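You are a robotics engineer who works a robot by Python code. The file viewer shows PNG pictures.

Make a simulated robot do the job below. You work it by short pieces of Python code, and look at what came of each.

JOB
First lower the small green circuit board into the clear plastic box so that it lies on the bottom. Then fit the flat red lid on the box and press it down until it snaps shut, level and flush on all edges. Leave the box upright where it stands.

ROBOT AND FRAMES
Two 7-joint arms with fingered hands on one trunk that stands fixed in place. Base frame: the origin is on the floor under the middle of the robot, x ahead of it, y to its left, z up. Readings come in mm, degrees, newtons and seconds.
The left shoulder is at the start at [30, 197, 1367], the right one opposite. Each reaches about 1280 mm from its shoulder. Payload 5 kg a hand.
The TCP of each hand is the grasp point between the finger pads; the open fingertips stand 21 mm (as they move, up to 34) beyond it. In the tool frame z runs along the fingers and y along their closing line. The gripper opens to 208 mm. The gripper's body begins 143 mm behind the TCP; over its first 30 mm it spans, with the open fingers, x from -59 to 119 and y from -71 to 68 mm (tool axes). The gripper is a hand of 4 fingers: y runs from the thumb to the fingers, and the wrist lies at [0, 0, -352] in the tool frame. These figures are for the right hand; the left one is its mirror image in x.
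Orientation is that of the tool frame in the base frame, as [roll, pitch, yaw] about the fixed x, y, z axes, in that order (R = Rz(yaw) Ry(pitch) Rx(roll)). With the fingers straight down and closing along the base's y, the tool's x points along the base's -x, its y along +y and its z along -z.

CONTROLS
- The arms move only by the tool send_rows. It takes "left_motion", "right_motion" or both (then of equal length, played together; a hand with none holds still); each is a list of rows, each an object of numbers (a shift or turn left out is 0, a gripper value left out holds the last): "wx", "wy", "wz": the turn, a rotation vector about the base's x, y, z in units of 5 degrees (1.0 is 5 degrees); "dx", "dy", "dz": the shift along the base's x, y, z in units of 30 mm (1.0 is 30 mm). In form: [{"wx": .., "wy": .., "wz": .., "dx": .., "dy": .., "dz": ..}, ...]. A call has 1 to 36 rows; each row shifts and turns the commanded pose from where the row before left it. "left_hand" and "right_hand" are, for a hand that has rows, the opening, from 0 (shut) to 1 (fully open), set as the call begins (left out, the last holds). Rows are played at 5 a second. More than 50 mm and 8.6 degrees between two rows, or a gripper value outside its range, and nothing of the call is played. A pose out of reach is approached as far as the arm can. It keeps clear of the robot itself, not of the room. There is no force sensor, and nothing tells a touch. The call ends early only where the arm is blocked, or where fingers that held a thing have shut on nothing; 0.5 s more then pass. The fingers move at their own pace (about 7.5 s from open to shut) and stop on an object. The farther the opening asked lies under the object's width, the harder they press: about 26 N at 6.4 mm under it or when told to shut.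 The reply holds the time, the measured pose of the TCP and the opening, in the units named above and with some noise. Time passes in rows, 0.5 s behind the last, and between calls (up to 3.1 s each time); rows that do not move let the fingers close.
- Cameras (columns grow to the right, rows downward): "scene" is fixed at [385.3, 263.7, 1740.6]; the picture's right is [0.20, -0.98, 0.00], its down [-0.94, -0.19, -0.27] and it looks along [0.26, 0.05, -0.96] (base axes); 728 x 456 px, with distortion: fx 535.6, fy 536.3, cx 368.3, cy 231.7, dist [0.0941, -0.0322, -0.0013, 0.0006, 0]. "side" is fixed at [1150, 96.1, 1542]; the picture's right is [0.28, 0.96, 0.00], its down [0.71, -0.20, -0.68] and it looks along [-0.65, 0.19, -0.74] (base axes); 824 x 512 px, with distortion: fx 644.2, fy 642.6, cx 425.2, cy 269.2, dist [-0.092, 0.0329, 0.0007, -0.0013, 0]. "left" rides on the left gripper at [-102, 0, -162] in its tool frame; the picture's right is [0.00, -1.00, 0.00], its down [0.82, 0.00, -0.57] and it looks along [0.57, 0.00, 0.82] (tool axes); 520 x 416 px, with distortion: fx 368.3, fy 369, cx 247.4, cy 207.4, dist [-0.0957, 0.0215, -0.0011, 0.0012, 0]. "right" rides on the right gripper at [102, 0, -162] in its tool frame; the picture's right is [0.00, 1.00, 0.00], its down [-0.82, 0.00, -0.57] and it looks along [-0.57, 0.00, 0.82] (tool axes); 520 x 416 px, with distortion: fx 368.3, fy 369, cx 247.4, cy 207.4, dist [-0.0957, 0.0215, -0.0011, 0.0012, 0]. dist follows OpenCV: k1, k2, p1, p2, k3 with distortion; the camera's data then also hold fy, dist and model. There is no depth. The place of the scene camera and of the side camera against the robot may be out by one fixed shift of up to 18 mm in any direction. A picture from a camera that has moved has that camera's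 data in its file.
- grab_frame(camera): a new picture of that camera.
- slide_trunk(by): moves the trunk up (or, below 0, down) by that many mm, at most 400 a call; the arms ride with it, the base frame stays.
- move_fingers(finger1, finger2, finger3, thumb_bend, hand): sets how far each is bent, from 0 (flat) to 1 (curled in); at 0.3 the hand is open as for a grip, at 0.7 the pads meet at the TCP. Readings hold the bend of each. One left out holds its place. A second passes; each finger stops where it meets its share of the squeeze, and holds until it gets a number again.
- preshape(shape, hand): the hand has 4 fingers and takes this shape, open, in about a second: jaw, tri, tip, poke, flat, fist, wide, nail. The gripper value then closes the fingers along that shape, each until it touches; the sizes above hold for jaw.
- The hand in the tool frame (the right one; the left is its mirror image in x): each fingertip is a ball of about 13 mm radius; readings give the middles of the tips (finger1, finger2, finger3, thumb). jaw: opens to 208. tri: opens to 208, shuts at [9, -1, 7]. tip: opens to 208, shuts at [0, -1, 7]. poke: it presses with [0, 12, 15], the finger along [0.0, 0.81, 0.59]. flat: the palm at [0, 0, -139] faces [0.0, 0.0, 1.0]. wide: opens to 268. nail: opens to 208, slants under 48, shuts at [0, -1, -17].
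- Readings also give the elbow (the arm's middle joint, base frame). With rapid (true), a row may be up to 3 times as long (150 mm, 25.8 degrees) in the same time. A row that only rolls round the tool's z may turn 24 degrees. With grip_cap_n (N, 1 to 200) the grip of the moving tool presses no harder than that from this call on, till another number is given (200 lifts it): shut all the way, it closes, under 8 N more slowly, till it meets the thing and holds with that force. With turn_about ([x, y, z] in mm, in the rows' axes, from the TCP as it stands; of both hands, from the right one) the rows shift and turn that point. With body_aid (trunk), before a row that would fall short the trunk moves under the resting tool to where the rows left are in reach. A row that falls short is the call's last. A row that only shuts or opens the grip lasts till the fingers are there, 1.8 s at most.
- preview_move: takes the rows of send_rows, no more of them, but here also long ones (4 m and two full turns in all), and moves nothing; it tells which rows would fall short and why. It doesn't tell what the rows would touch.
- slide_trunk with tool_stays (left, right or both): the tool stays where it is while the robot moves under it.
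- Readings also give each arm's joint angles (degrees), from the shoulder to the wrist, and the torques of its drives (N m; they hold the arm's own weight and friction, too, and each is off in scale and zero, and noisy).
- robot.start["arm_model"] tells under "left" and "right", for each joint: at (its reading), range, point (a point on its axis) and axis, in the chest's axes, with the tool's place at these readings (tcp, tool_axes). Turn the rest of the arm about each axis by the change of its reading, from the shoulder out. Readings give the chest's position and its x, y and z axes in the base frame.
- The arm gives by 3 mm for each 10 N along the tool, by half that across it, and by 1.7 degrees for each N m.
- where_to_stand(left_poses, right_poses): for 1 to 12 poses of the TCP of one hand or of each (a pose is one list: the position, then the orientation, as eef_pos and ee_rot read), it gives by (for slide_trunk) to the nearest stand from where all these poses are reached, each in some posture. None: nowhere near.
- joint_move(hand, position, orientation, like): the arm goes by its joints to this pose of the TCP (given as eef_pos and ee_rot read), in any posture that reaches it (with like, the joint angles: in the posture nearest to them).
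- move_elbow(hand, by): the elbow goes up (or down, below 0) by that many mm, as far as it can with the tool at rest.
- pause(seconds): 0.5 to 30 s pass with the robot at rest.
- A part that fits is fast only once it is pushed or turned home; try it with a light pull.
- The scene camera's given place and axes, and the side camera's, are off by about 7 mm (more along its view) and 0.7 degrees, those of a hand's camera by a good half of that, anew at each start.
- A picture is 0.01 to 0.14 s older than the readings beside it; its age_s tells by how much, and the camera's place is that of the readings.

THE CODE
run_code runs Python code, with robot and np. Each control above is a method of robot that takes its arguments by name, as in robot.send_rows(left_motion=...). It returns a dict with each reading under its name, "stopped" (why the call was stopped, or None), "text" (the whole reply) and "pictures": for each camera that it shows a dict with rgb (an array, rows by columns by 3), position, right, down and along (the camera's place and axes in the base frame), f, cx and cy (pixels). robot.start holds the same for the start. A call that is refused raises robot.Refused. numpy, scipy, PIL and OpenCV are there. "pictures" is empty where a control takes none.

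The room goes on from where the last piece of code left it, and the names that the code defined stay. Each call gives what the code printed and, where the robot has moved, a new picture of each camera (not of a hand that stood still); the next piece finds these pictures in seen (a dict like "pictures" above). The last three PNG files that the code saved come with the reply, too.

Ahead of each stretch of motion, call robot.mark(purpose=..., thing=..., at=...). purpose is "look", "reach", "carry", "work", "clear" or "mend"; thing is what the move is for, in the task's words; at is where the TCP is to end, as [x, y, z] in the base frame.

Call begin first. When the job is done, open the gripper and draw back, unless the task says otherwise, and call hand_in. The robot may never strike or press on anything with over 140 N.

Request:
begin()

```text
The code runs in /workdir/runs/start0.
time_s: 0.0
left_eef_pos: [535.2, 665.3, 1079.0]
left_ee_rot: [-179.8, -0.1, 179.9]
left_width: 207.9
left_shape: jaw
left_bend: [0.3, 0.3, 0.3, 0.3]
left_fingertips: [[-37.3, 116.4, 8.2], [-0.8, 117.0, 7.2], [36.9, 116.9, 7.5], [0.4, -120.5, 6.5]]
left_joint angles: [26.2, 26.5, -18.0, 95.0, -9.5, 46.4, 54.3]
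left_joint torques: [-12.67, -43.21, 1.35, -20.47, -0.6, -0.51, -0.03]
left_elbow: [249.0, 450.8, 1711.9]
right_eef_pos: [743.0, -62.2, 1056.2]
right_ee_rot: [-179.9, -0.1, -180.0]
right_width: 207.8
right_shape: jaw
right_bend: [0.3, 0.3, 0.3, 0.3]
right_fingertips: [[37.2, 115.7, 9.3], [0.2, 116.3, 8.6], [-36.7, 116.2, 9.5], [0.6, -118.9, 5.5]]
right_joint angles: [-19.4, 49.0, -12.4, 88.0, -13.9, 48.2, -69.5]
right_joint torques: [-23.25, -41.96, 4.18, -11.45, -0.34, 0.19, -0.43]
right_elbow: [399.3, -179.2, 1671.1]
trunk travel left (down, up): [-219.0, 271.0]
chest position: [5.0, 2.1, 1365.6]
chest axes: [[1.0, 0.0, -0.004], [0.0, 1.0, -0.0021], [0.004, 0.0021, 1.0]]
at 0 s; pictures: scene, right, left, side
```

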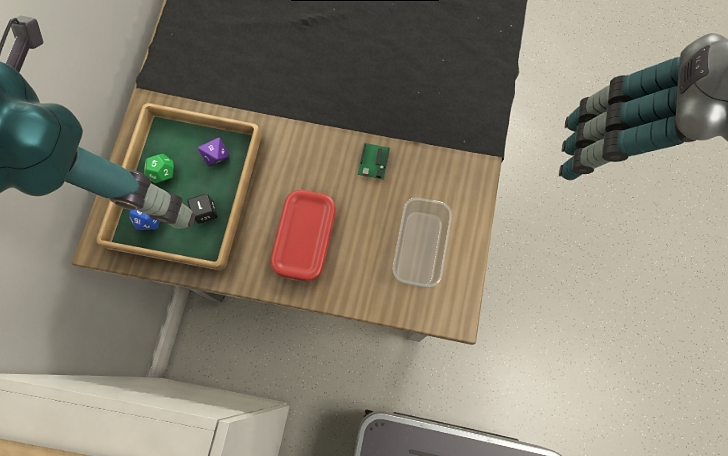

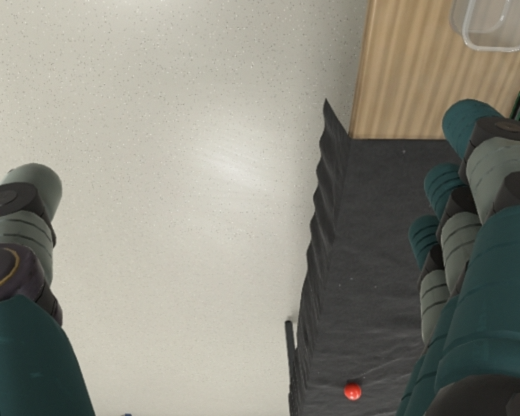

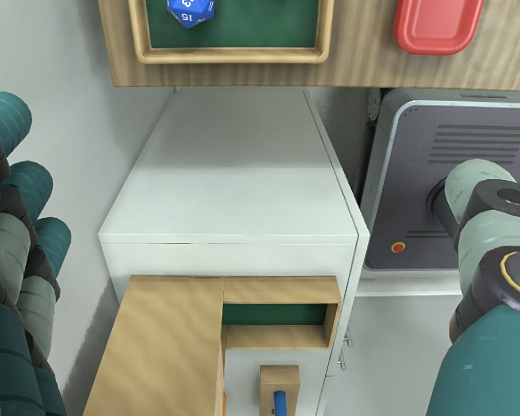

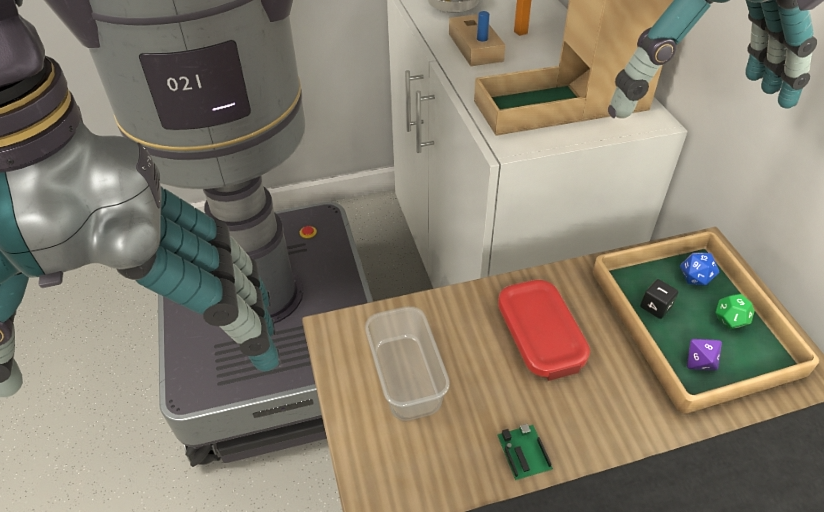

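```python
import cv2, json
from PIL import Image
print(robot.start.keys())
P=robot.start['pictures']
for k,v in P.items():
    print(k,{a:(b if a!='rgb' else b.shape) for a,b in v.items()})
print(robot.start['arm_model'])
def crop(pic,box,s,name):
    x0,y0,x1,y1=box
    im=Image.fromarray(pic['rgb'] if isinstance(pic,dict) else pic).crop(box).resize(((x1-x0)*s,(y1-y0)*s),Image.BICUBIC)
    im.save(name); return im
crop(P['scene'],(255,125,475,305),5,'a.png')
crop(P['side'],(345,265,605,495),4,'b.png')
```

```text
dict_keys(['stopped', 'text', 'time_s', 'left_eef_pos', 'left_ee_rot', 'left_width', 'left_shape', 'left_bend', 'left_fingertips', 'left_joint angles', 'left_joint torques', 'left_elbow', 'right_eef_pos', 'right_ee_rot', 'right_width', 'right_shape', 'right_bend', 'right_fingertips', 'right_joint angles', 'right_joint torques', 'right_elbow', 'trunk travel left (down, up)', 'chest position', 'chest axes', 'pictures', 'arm_model'])
scene {'position': array([ 385.3,  263.7, 1740.6]), 'right': array([ 0.1956, -0.9807,  0.    ]), 'down': array([-0.9449, -0.1885, -0.2677]), 'along': array([ 0.2626,  0.0524, -0.9635]), 'f': 535.6, 'cx': 368.3, 'cy': 231.7, 'fy': 536.3, 'dist': array([ 0.0941, -0.0322, -0.0013,  0.0006,  0.    ]), 'model': 'radial', 'age_s': 0.101, 'rgb': (456, 728, 3)}
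right {'position': array([ 641.5,  -61.8, 1217.4]), 'right': array([ 4.8e-03,  1.0e+00, -3.0e-04]), 'down': array([ 0.8208, -0.0037,  0.5712]), 'along': array([ 0.5711, -0.003 , -0.8208]), 'f': 368.3, 'cx': 247.4, 'cy': 207.4, 'fy': 369.0, 'dist': array([-0.0957,  0.0215, -0.0011,  0.0012,  0.    ]), 'model': 'radial', 'age_s': 0.092, 'rgb': (416, 520, 3)}
left {'position': array([ 635.9,  665.8, 1244.2]), 'right': array([ 0.0045, -1.    ,  0.0012]), 'down': array([-0.8199, -0.003 ,  0.5726]), 'along': array([-0.5726, -0.0035, -0.8199]), 'f': 368.3, 'cx': 247.4, 'cy': 207.4, 'fy': 369.0, 'dist': array([-0.0957,  0.0215, -0.0011,  0.0012,  0.    ]), 'model': 'radial', 'age_s': 0.1, 'rgb': (416, 520, 3)}
side {'position': array([1150. ,   96.1, 1542. ]), 'right': array([0.2764, 0.961 , 0.    ]), 'down': array([ 0.7071, -0.2034, -0.6772]), 'along': array([-0.6508,  0.1872, -0.7358]), 'f': 644.2, 'cx': 425.2, 'cy': 269.2, 'fy': 642.6, 'dist': array([-0.092 ,  0.0329,  0.0007, -0.0013,  0.    ]), 'model': 'radial', 'age_s': 0.08, 'rgb': (512, 824, 3)}
{'left': {'at': [26.19, 26.49, -18.02, 95.0, -9.51, 46.4, 54.25], 'range': [[-129.0, 129.0], [-84.0, 118.0], [-147.0, 147.0], [2.0, 147.0], [-164.0, 164.0], [-115.0, 115.0], [-172.0, 172.0]], 'point': [[25.2, 133.4, -165.1], [24.5, 194.1, 2.2], [81.5, 264.4, 113.6], [241.7, 448.8, 346.7], [344.8, 531.7, 281.0], [522.8, 659.4, 75.5], [523.2, 659.6, 5.5]], 'axis': [[-0.0038, 0.341, 0.9401], [-0.4402, 0.8435, -0.3077], [-0.3972, -0.4903, -0.7758], [-0.6678, 0.7343, -0.1222], [-0.5926, -0.4251, 0.6842], [-0.5842, 0.8116, -0.0017], [-0.0071, -0.003, 1.0]], 'slides': [False, False, False, False, False, False, False], 'tcp': [525.2, 660.4, -276.6], 'tool_axes': [[-1.0, 0.0, -0.0071], [0.0, 1.0, 0.003], [0.0071, 0.003, -1.0]]}, 'right':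 {'at': [-19.43, 48.96, -12.43, 88.01, -13.88, 48.24, -69.46], 'range': [[-129.0, 129.0], [-84.0, 118.0], [-147.0, 147.0], [2.0, 147.0], [-164.0, 164.0], [-115.0, 115.0], [-172.0, 172.0]], 'point': [[25.2, -138.3, -165.7], [24.5, -199.7, 1.4], [126.2, -198.4, 102.7], [392.8, -184.0, 309.5], [521.6, -146.7, 247.6], [732.8, -67.5, 49.3], [733.3, -67.3, -20.7]], 'axis': [[0.0037, 0.3448, -0.9387], [-0.3339, 0.8852, 0.3239], [0.7086, 0.0091, 0.7056], [-0.1923, 0.9646, 0.1806], [0.7032, 0.2638, -0.6603], [-0.3509, 0.9364, 0.0005], [0.007, 0.0032, -1.0]], 'slides': [False, False, False, False, False, False, False], 'tcp': [735.3, -66.4, -302.8], 'tool_axes': [[-1.0, 0.0, -0.007], [-0.0001, 1.0, 0.0032], [0.007, 0.0032, -1.0]]}}
at 0 s; pictures: a.png, b.png
```

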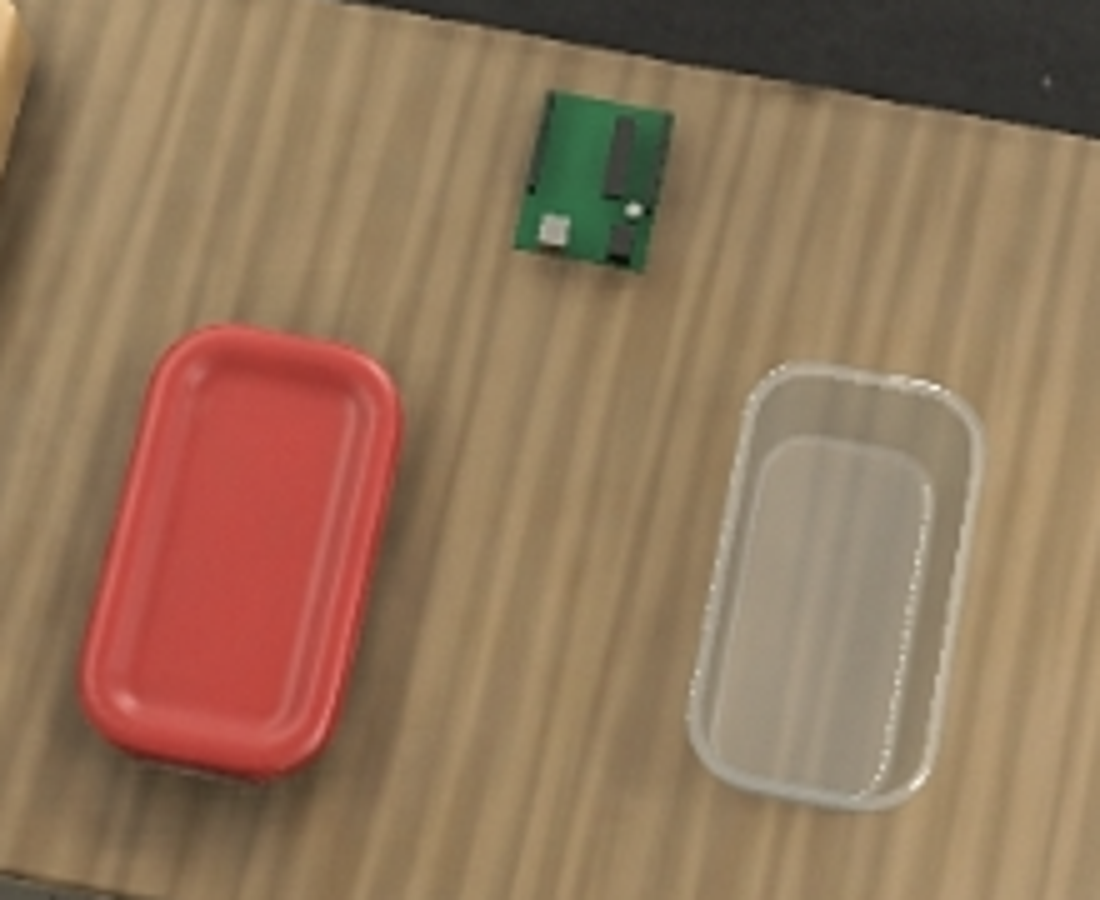

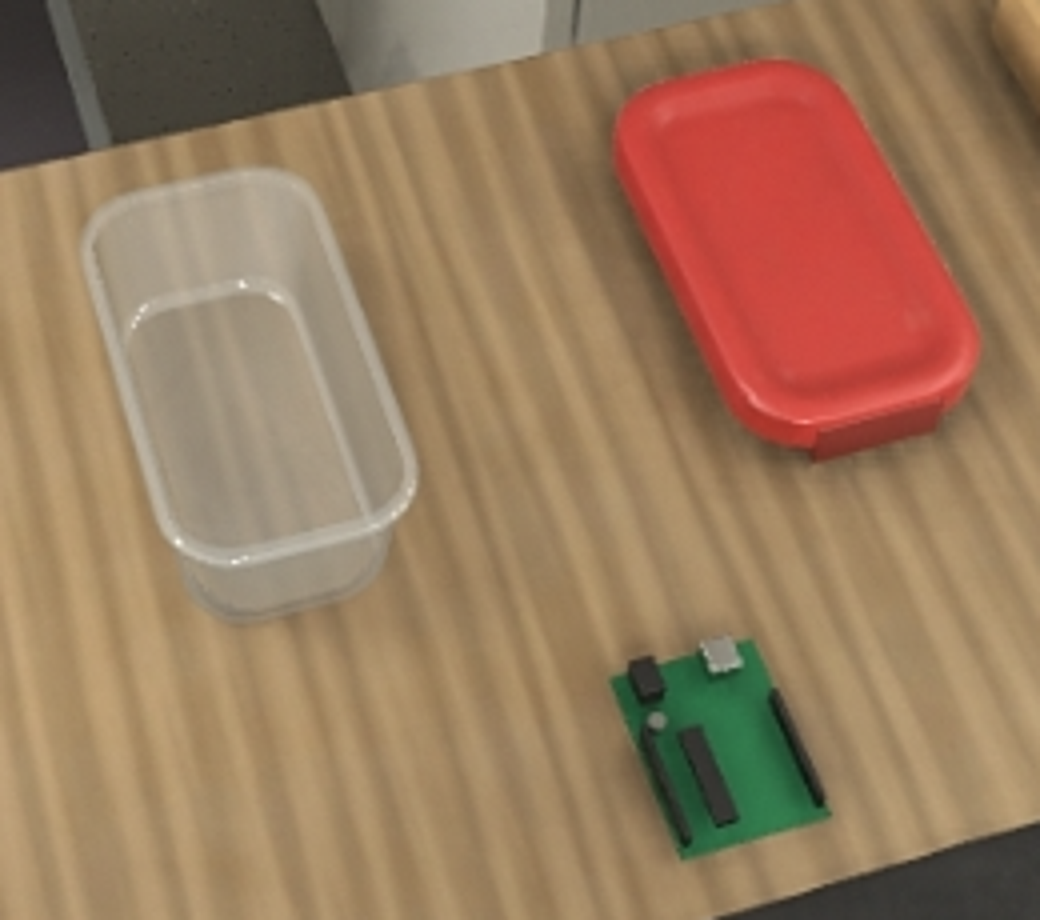

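```python
from scipy.spatial.transform import Rotation as Rot
from scipy.optimize import least_squares
np.set_printoptions(precision=2,suppress=True,linewidth=160)
def K(c): return np.array([[c['f'],0,c['cx']],[0,c['fy'],c['cy']],[0,0,1.]])
def Rc(c): return np.array([c['right'],c['down'],c['along']],float)
def ray(c,uv):
    p=cv2.undistortPoints(np.array(uv,float).reshape(-1,1,2),K(c),np.array(c['dist'],float)).reshape(-1,2)
    d=np.c_[p,np.ones(len(p))]@Rc(c)
    d/=np.linalg.norm(d,axis=1)[:,None]
    return d if np.ndim(uv)>1 else d[0]
def proj(c,X):
    X=np.array(X,float); Y=(X.reshape(-1,3)-c['position'])@Rc(c).T
    p,_=cv2.projectPoints(Y,np.zeros(3),np.zeros(3),K(c),np.array(c['dist'],float))
    return p.reshape(-1,2) if X.ndim>1 else p.reshape(2)
def onz(c,uv,z):
    d=ray(c,uv); o=np.array(c['position'])
    return o+d*((z-o[2])/d[...,2])[...,None]
def tri(*obs):
    A=np.zeros((3,3));b=np.zeros(3)
    for c,uv in obs:
        d=ray(c,uv);M=np.eye(3)-np.outer(d,d);A+=M;b+=M@c['position']
    X=np.linalg.solve(A,b)
    return X,[np.round(proj(c,X)-uv,1) for c,uv in obs]
def avg(cam,n=6):
    fr=[robot.grab_frame(camera=cam) for _ in range(n)]
    ps=[f['pictures'][cam] for f in fr]
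    c=dict(ps[0]); c['rgb']=np.mean([p['rgb'] for p in ps],axis=0).round().astype(np.uint8)
    for k in ['position','right','down','along']: c[k]=np.mean([p[k] for p in ps],axis=0)
    c['fr']=fr
    return c
A0={k:avg(k) for k in ['scene','side','left','right']}
print(A0['right']['fr'][-1]['text'])
print([f['pictures']['right']['position'] for f in A0['right']['fr']])
crop(A0['scene'],(345,135,405,190),16,'a.png')
crop(A0['side'],(490,415,560,485),14,'b.png')
```

```text
taken
[array([ 641.5,  -61.8, 1217.4]), array([ 641.5,  -61.8, 1217.4]), array([ 641.5,  -61.8, 1217.4]), array([ 641.5,  -61.8, 1217.4]), array([ 641.5,  -61.8, 1217.4]), array([ 641.5,  -61.8, 1217.4])]
at 0 s; pictures: a.png, b.png
```

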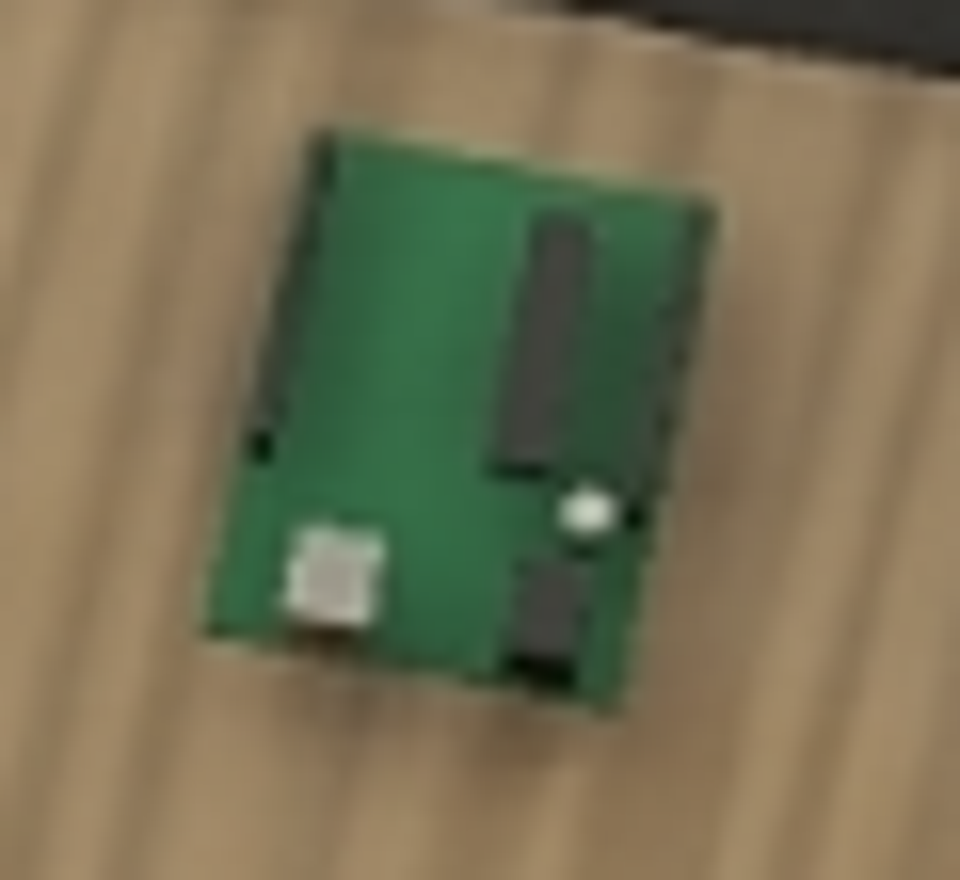

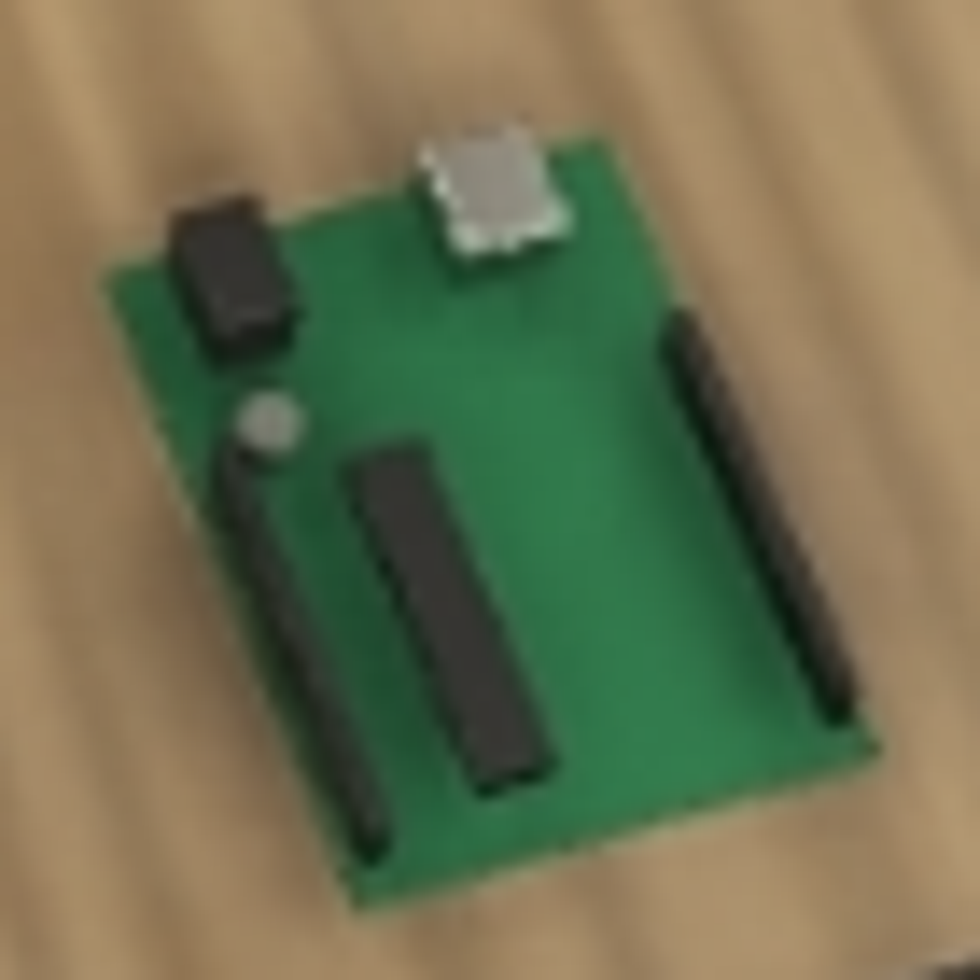

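```python
S,D,L,Rr=A0['scene'],A0['side'],A0['left'],A0['right']
def uc(box,s,p): return np.array([box[0]+p[0]/s-0.5,box[1]+p[1]/s-0.5])
bs=[uc((345,135),16,p) for p in [(197,637),(620,715),(718,200),(315,125)]]
bd=[uc((490,415),14,p) for p in [(608,135),(100,275),(358,915),(885,752)]]
B=[]
for a,b in zip(bs,bd):
    X,e=tri((S,a),(D,b));B.append(X);print(X,e)
B=np.array(B);print(B.mean(0),[np.linalg.norm(B[i]-B[(i+1)%4]) for i in range(4)])
print('usb',tri((S,uc((345,135),16,(335,577))),(D,uc((490,415),14,(493,188)))))
print('cap',tri((S,uc((345,135),16,(587,511))),(D,uc((490,415),14,(271,421)))))
print('table corner',tri((S,(475,343)),(D,(303.5,318))))
crop(S,(0,0,728,456),2,'a.png')
crop(Rr,(300,0,520,180),5,'b.png')
crop(L,(300,0,520,120),5,'c.png')
```

```text
[767.57 362.39 745.33] [array([0.4, 0.2]), array([ 0.7, -0.1])]
[767.76 308.89 745.23] [array([0.5, 0.2]), array([ 0.8, -0.1])]
[837.33 309.43 745.7 ] [array([0.6, 0.3]), array([ 1.1, -0.1])]
[836.88 361.71 747.46] [array([0.2, 0.1]), array([ 0.5, -0. ])]
[802.39 335.6  745.93] [np.float64(53.50186317139805), np.float64(69.57820913790837), np.float64(52.31745036312208), np.float64(69.35385607683494)]
usb (array([774.66, 346.18, 755.46]), [array([0.5, 0.2]), array([ 0.8, -0.1])])
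cap (array([790.49, 317.51, 752.36]), [array([0.5, 0.2]), array([ 0.9, -0.1])])
table corner (array([489.68,  86.12, 741.08]), [array([0.3, 0.1]), array([0.4, 0. ])])
at 0 s; pictures: a.png, b.png, c.png
```

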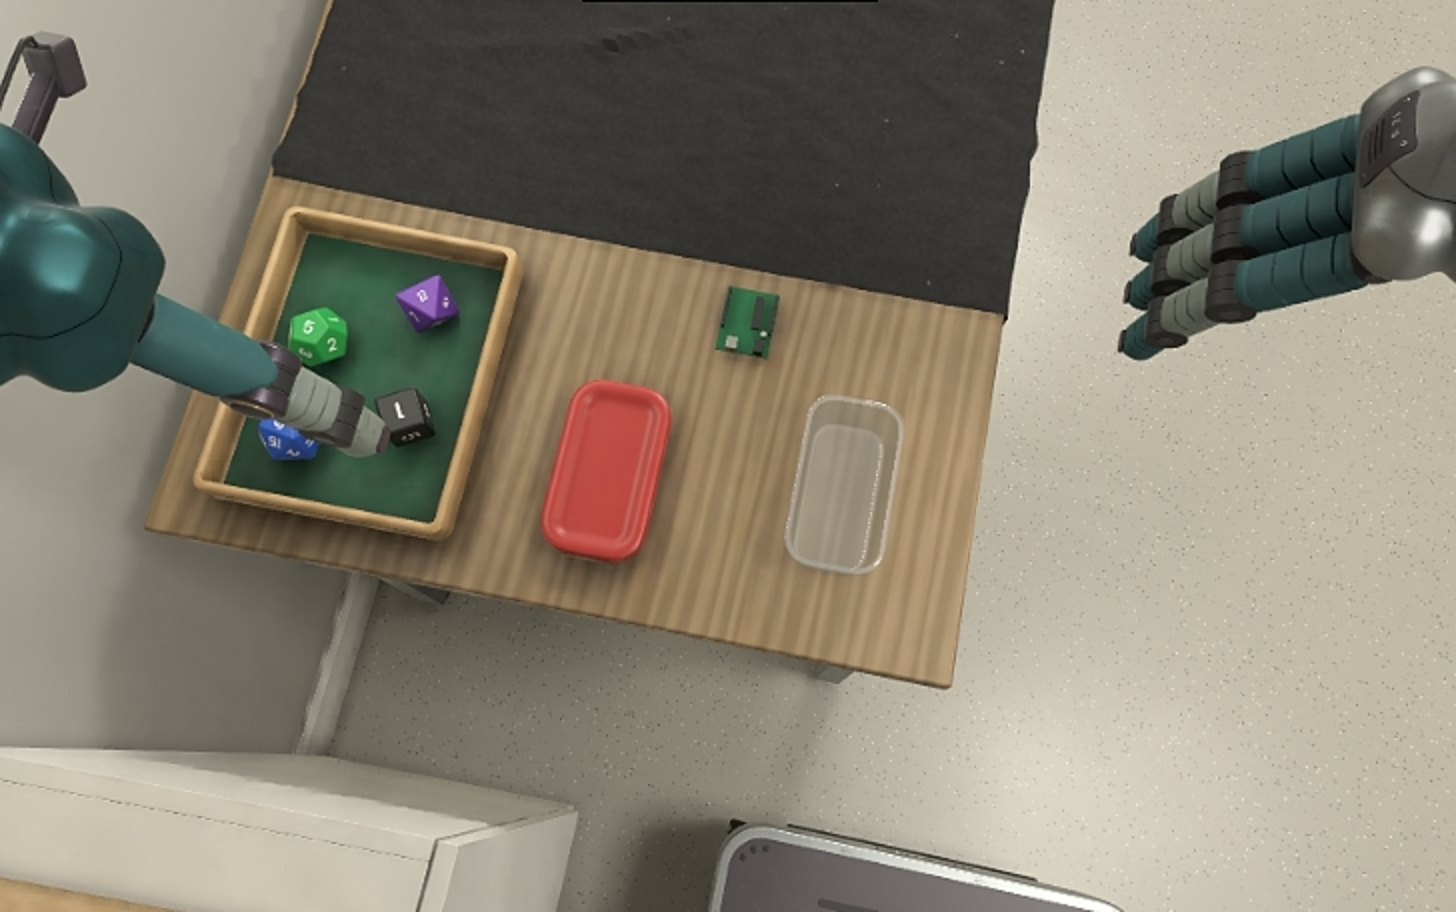

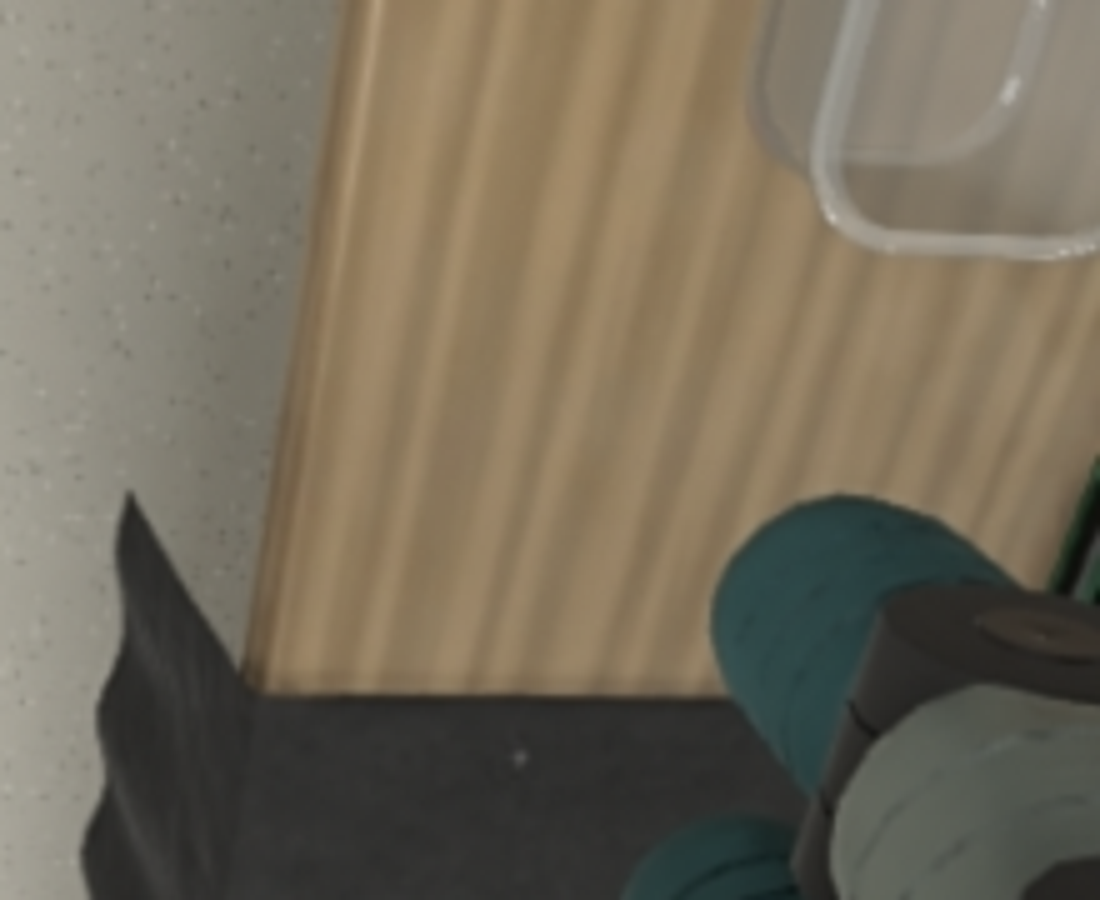

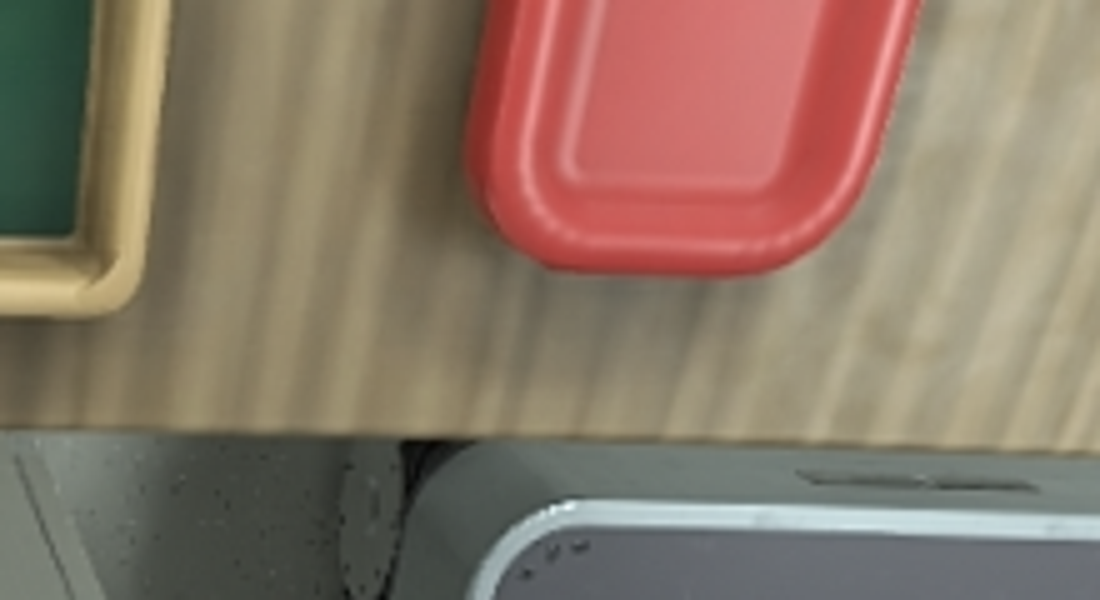

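```python
crop(S,(380,190,465,295),10,'a.png')
crop(D,(355,300,460,425),9,'b.png')
crop(D,(490,272,600,387),9,'c.png')
```

```text
at 0 s; pictures: a.png, b.png, c.png
```

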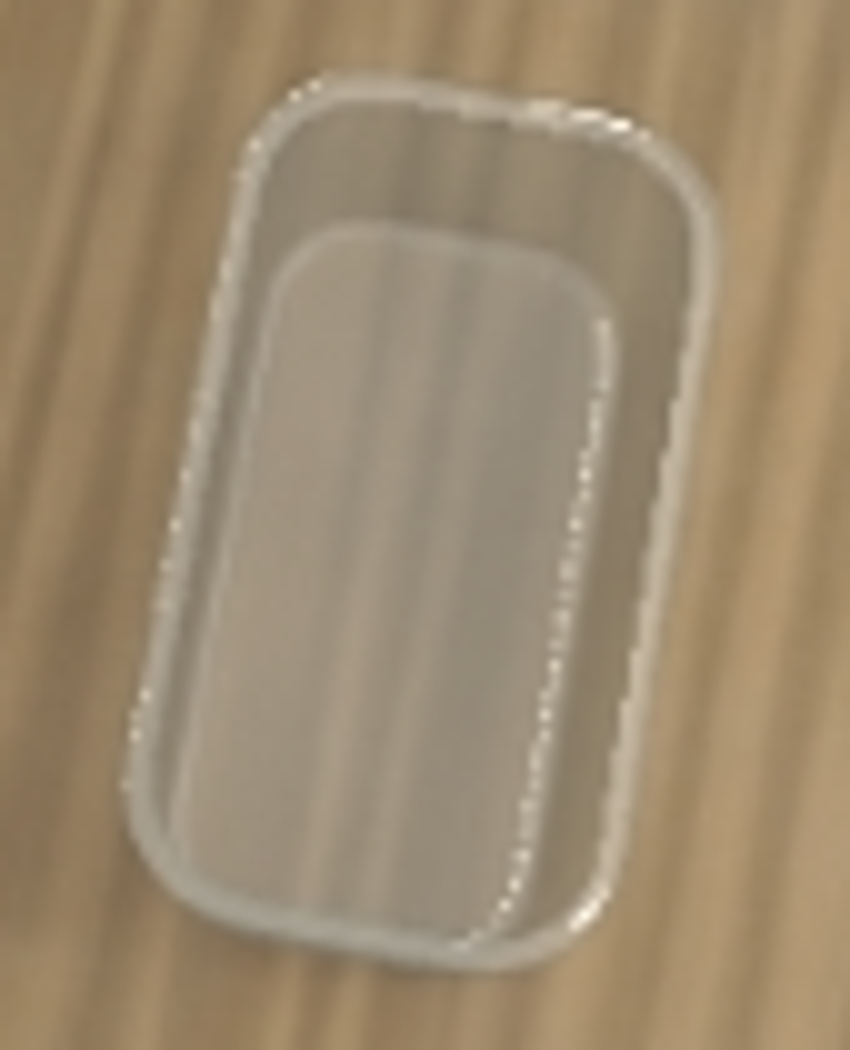

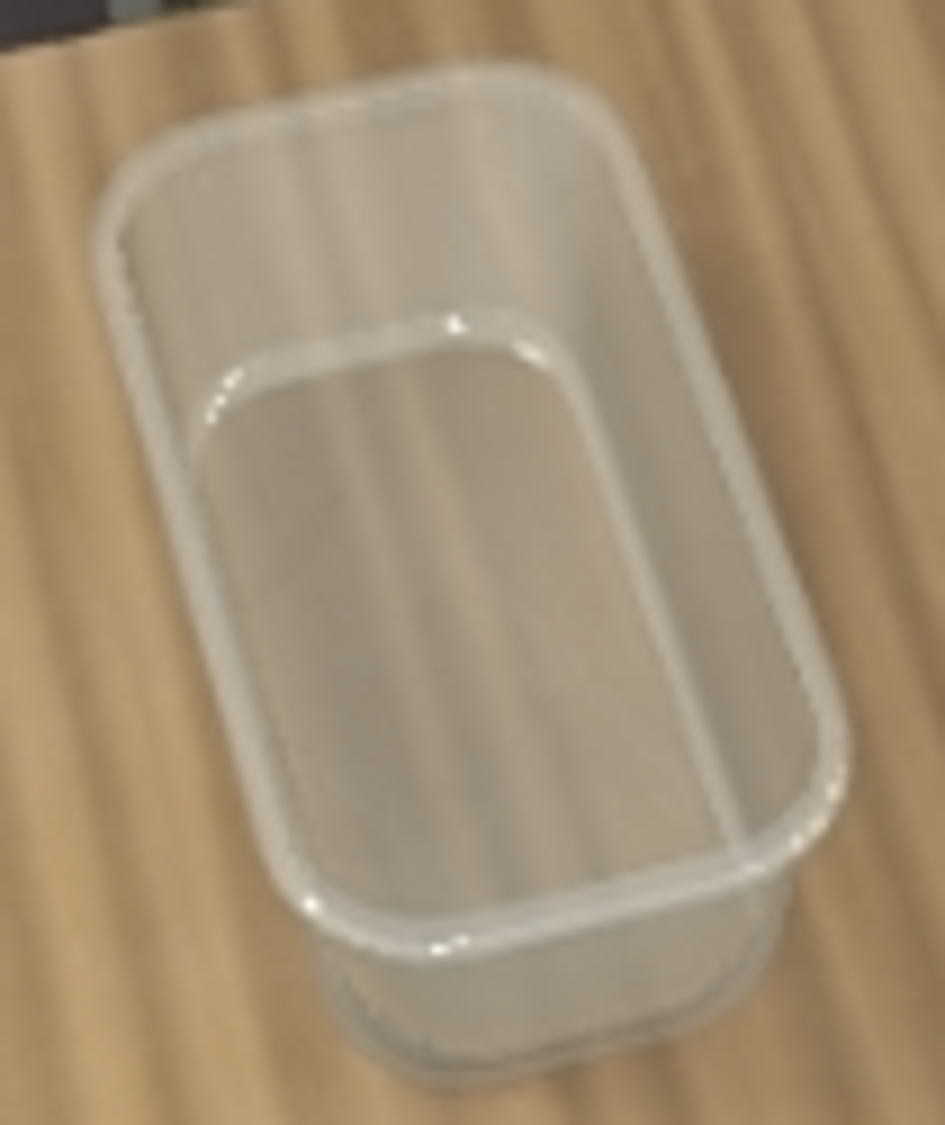

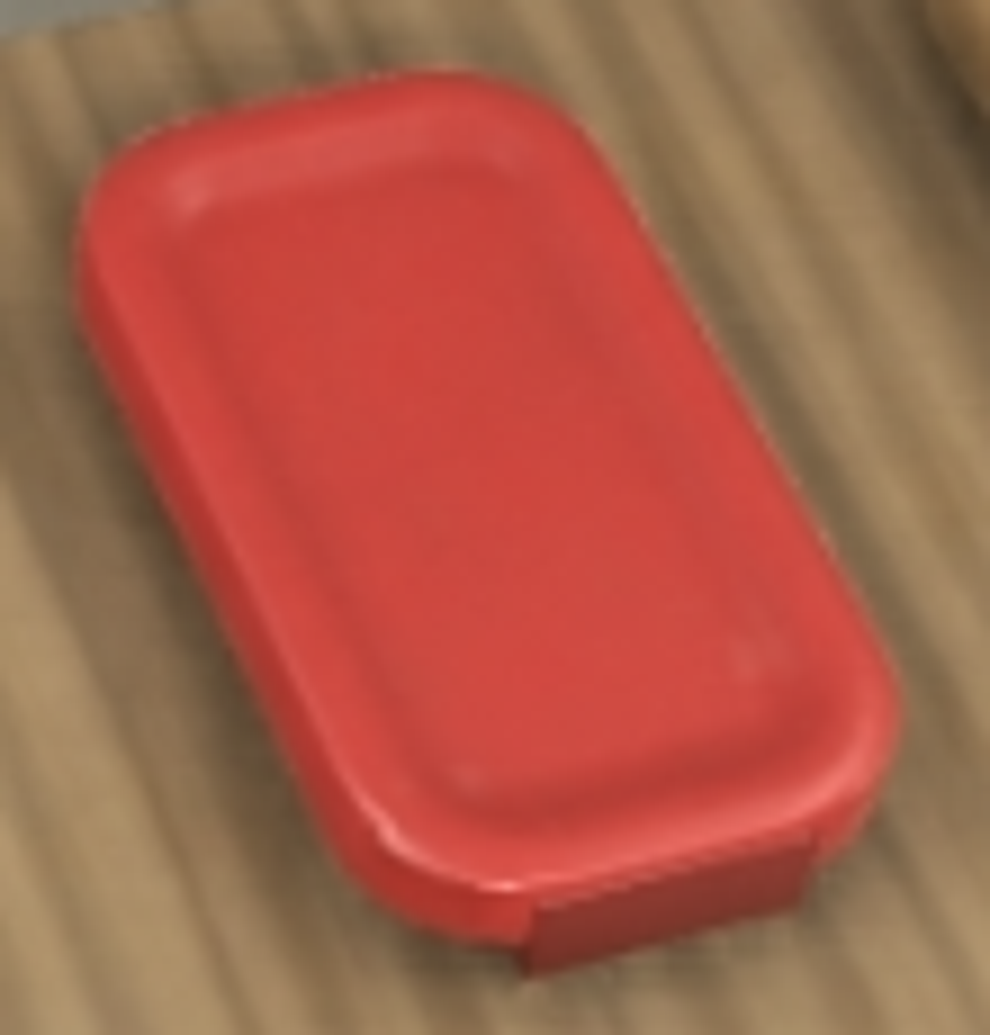

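```python
def sdrr(P,cx,cy,yaw,a,b,r):
    c,s=np.cos(np.radians(yaw)),np.sin(np.radians(yaw))
    d=P[:,:2]-[cx,cy]; u=np.abs(d@[c,s])-(a-r); v=np.abs(d@[-s,c])-(b-r)
    return np.hypot(np.maximum(u,0),np.maximum(v,0))+np.minimum(np.maximum(u,v),0)-r
def rr(cx,cy,yaw,a,b,r,z,n=10):
    pts=[]
    for k,(sx,sy) in enumerate([(1,1),(-1,1),(-1,-1),(1,-1)]):
        for t in np.linspace(0,np.pi/2,n)+k*np.pi/2:
            pts.append([sx*(a-r)+r*np.cos(t),sy*(b-r)+r*np.sin(t)])
    pts=np.array(pts+[pts[0]]); out=[]
    for p,q in zip(pts[:-1],pts[1:]):
        m=max(1,int(np.linalg.norm(q-p)/4))
        out+= [p+(q-p)*i/m for i in range(m)]
    pts=np.array(out)
    c,s=np.cos(np.radians(yaw)),np.sin(np.radians(yaw))
    return np.c_[pts@np.array([[c,s],[-s,c]])+[cx,cy],np.full(len(pts),z)]
rimS=np.array([uc((380,190),10,p) for p in [(350,87),(450,100),(550,115),(620,130),(680,178),(705,250),(690,380),(665,530),(640,690),(615,840),(590,915),(530,952),(450,955),(350,938),(250,918),(175,880),(140,800),(150,690),(178,540),(208,380),(235,230),(260,145),(300,100)]])
rimD=np.array([uc((355,300),9,p) for p in [(230,128),(330,103),(430,80),(510,75),(590,105),(635,185),(690,335),(750,500),(810,660),(835,750),(815,825),(750,868),(620,903),(480,937),(400,938),(320,905),(275,845),(230,690),(185,530),(140,375),(108,250),(125,190),(170,148)]])
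botS=np.array([uc((380,190),10,p) for p in [(360,230),(450,242),(540,258),(595,295),(608,360),(585,500),(555,680),(520,870),(480,935),(180,820),(205,680),(240,480),(275,300),(305,252)]])
botD=np.array([uc((355,300),9,p) for p in [(200,450),(230,385),(330,352),(450,325),(530,350),(580,400),(640,560),(700,740),(760,900),(745,970),(690,1008),(560,1043),(450,1065),(380,1040),(340,990)]])
def fitrr(obs,x0):
    f=lambda p:np.concatenate([sdrr(onz(c,uv,p[6]),*p[:6]) for c,uv in obs])
    r=least_squares(f,x0);return r.x,np.std(r.fun)
print('rim',fitrr([(S,rimS),(D,rimD)],[650,210,0,75,45,20,800]))
print('bot',fitrr([(S,botS),(D,botD)],[650,210,0,70,40,20,745]))
def redmask(c,s=4):
    im=cv2.resize(c['rgb'],None,fx=s,fy=s,interpolation=cv2.INTER_CUBIC).astype(float)
    v=(im[...,0]-im[...,1])/(im[...,0]+im[...,1]+1)
    return v
def redcont(c,th=0.29,s=4):
    m=(redmask(c,s)>th).astype(np.uint8)
    cs,_=cv2.findContours(m,cv2.RETR_EXTERNAL,cv2.CHAIN_APPROX_NONE)
    cc=max(cs,key=cv2.contourArea)[:,0,:]
    return (cc+0.5)/s-0.5
lS=redcont(S)[::10];lD=redcont(D)[::10]
def silh(c,uv,p,z0,z1):
    return np.min([sdrr(onz(c,uv,z),*p[:6]) for z in np.linspace(z0,z1,5)],axis=0)
r=least_squares(lambda p:np.r_[silh(S,lS,p,p[6],p[7]),silh(D,lD,p,p[6],p[7])],[630,430,0,82,48,25,750,762],loss='soft_l1',f_scale=0.5)
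print(r.x,np.std(r.fun))
for p in [(530,978),(803,903)]: print(onz(D,uc((490,272),9,p),743))
crop(S,(262,182,345,290),10,'a.png')
```

```text
rim (array([642.62, 214.94,   0.38,  78.8 ,  42.74,  23.45, 803.43]), np.float64(1.084603719933734))
bot (array([642.69, 215.2 ,   0.01,  69.37,  32.44,  18.77, 749.02]), np.float64(1.3179426606798421))
[622.17 435.93   0.4   84.5   47.85  32.35 747.24 770.01] 1.3614861676024212
[705.55 411.49 743.  ]
[704.91 460.62 743.  ]
at 0 s; pictures: a.png
```

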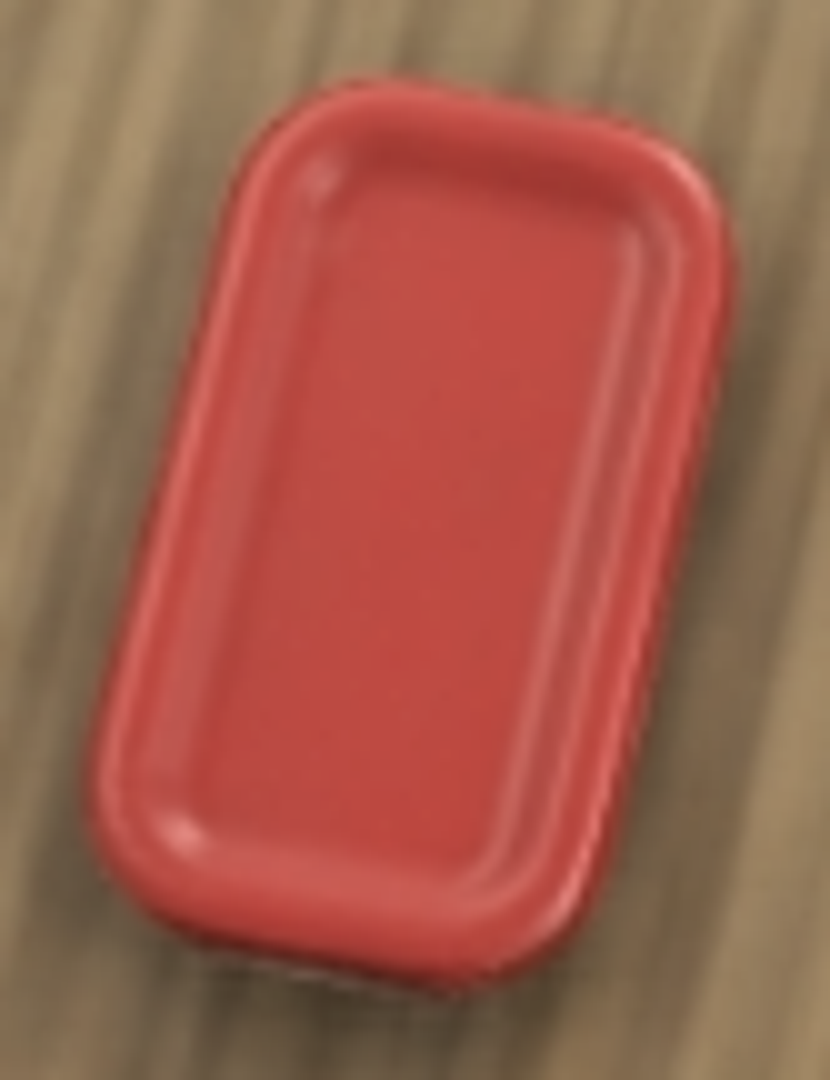

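```python
def RT(rd,h): return Rot.from_euler('xyz',rd[h+'_ee_rot'],degrees=True).as_matrix(),np.array(rd[h+'_eef_pos'],float)
def tips(rd,h):
    R,t=RT(rd,h);return np.array(rd[h+'_fingertips'])@R.T+t
def overlay(c,box,s,name,balls=(),curves=(),pts=()):
    x0,y0,x1,y1=box
    im=np.array(Image.fromarray(c['rgb']).crop(box).resize(((x1-x0)*s,(y1-y0)*s),Image.BICUBIC))
    f=lambda uv:((np.array(uv)+0.5-[x0,y0])*s)
    for X,r in balls:
        u=f(proj(c,X));rad=r*c['f']/((X-c['position'])@c['along'])*s
        cv2.circle(im,tuple(int(round(v)) for v in u),int(round(rad)),(255,255,0),1,cv2.LINE_AA)
    cols=[(0,255,255),(255,255,0),(255,0,255),(0,0,255)]
    for i,C in enumerate(curves):
        u=f(proj(c,C));cv2.polylines(im,[np.round(u).astype(np.int32)],True,cols[i%4],1,cv2.LINE_AA)
    for X in pts:
        u=f(proj(c,X));cv2.drawMarker(im,tuple(int(round(v)) for v in u),(255,0,255),cv2.MARKER_CROSS,12,1)
    Image.fromarray(im).save(name)
st=robot.start
bl=[(X,13) for X in np.r_[tips(st,'left'),tips(st,'right')]]
overlay(S,(540,20,728,200),6,'a.png',balls=bl)
overlay(D,(0,130,310,420),4,'b.png',balls=bl)
overlay(D,(590,0,824,130),6,'c.png',balls=bl)
```

```text
at 0 s; pictures: a.png, b.png, c.png
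```

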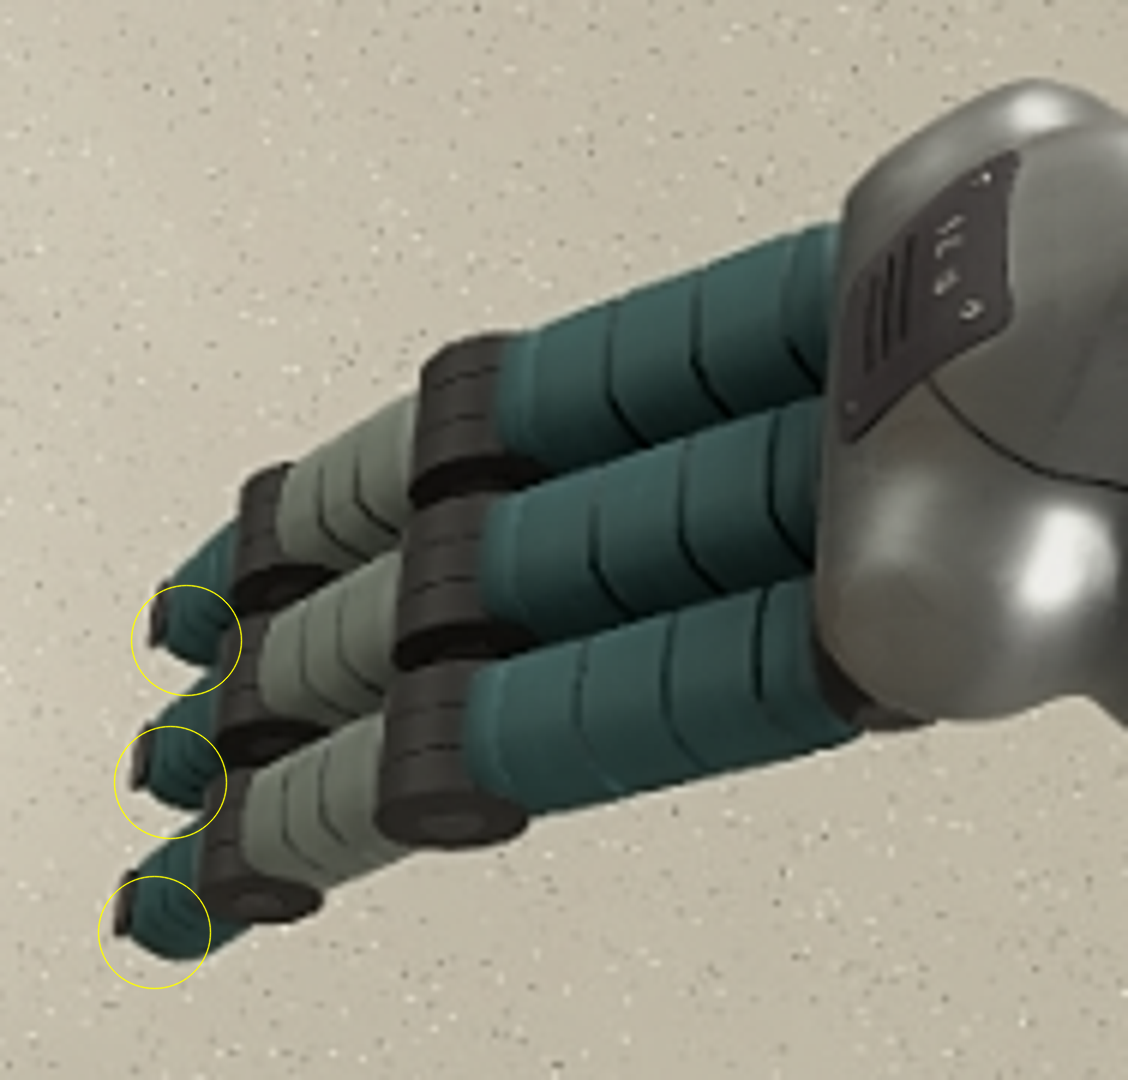

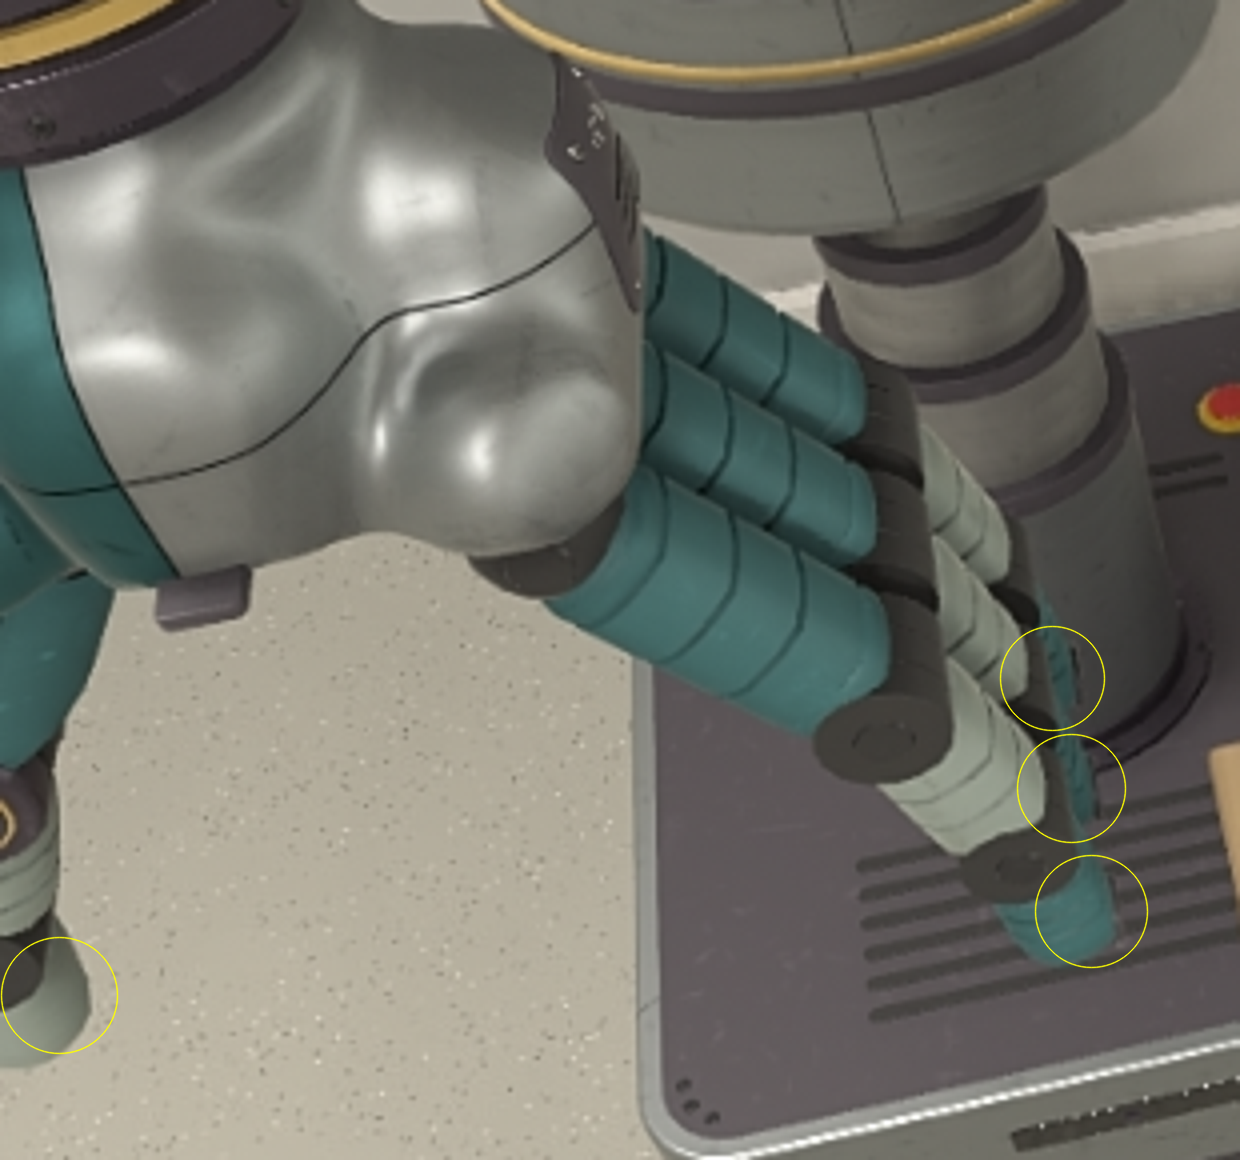

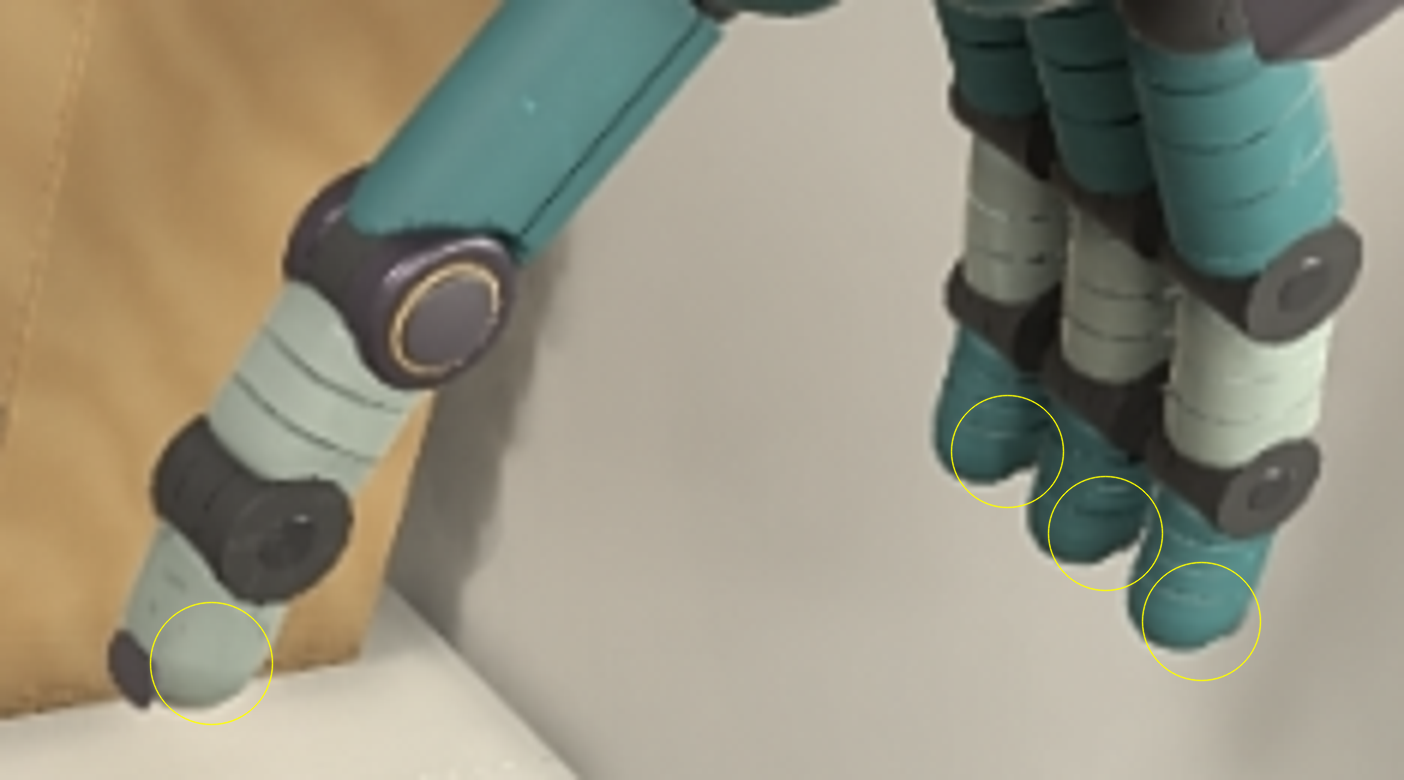

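```python
overlay(S,(40,120,220,250),6,'a.png',balls=bl)
overlay(L,(0,0,520,416),3,'b.png',balls=bl[:4])
print(robot.where_to_stand(left_poses=[[802,336,770,180,0,90],[643,215,770,180,0,90],[622,436,775,180,0,180],[643,215,815,180,0,180]])['text'])
```

```text
by: -100.0
at 0 s; pictures: scene, side, a.png, b.png
```

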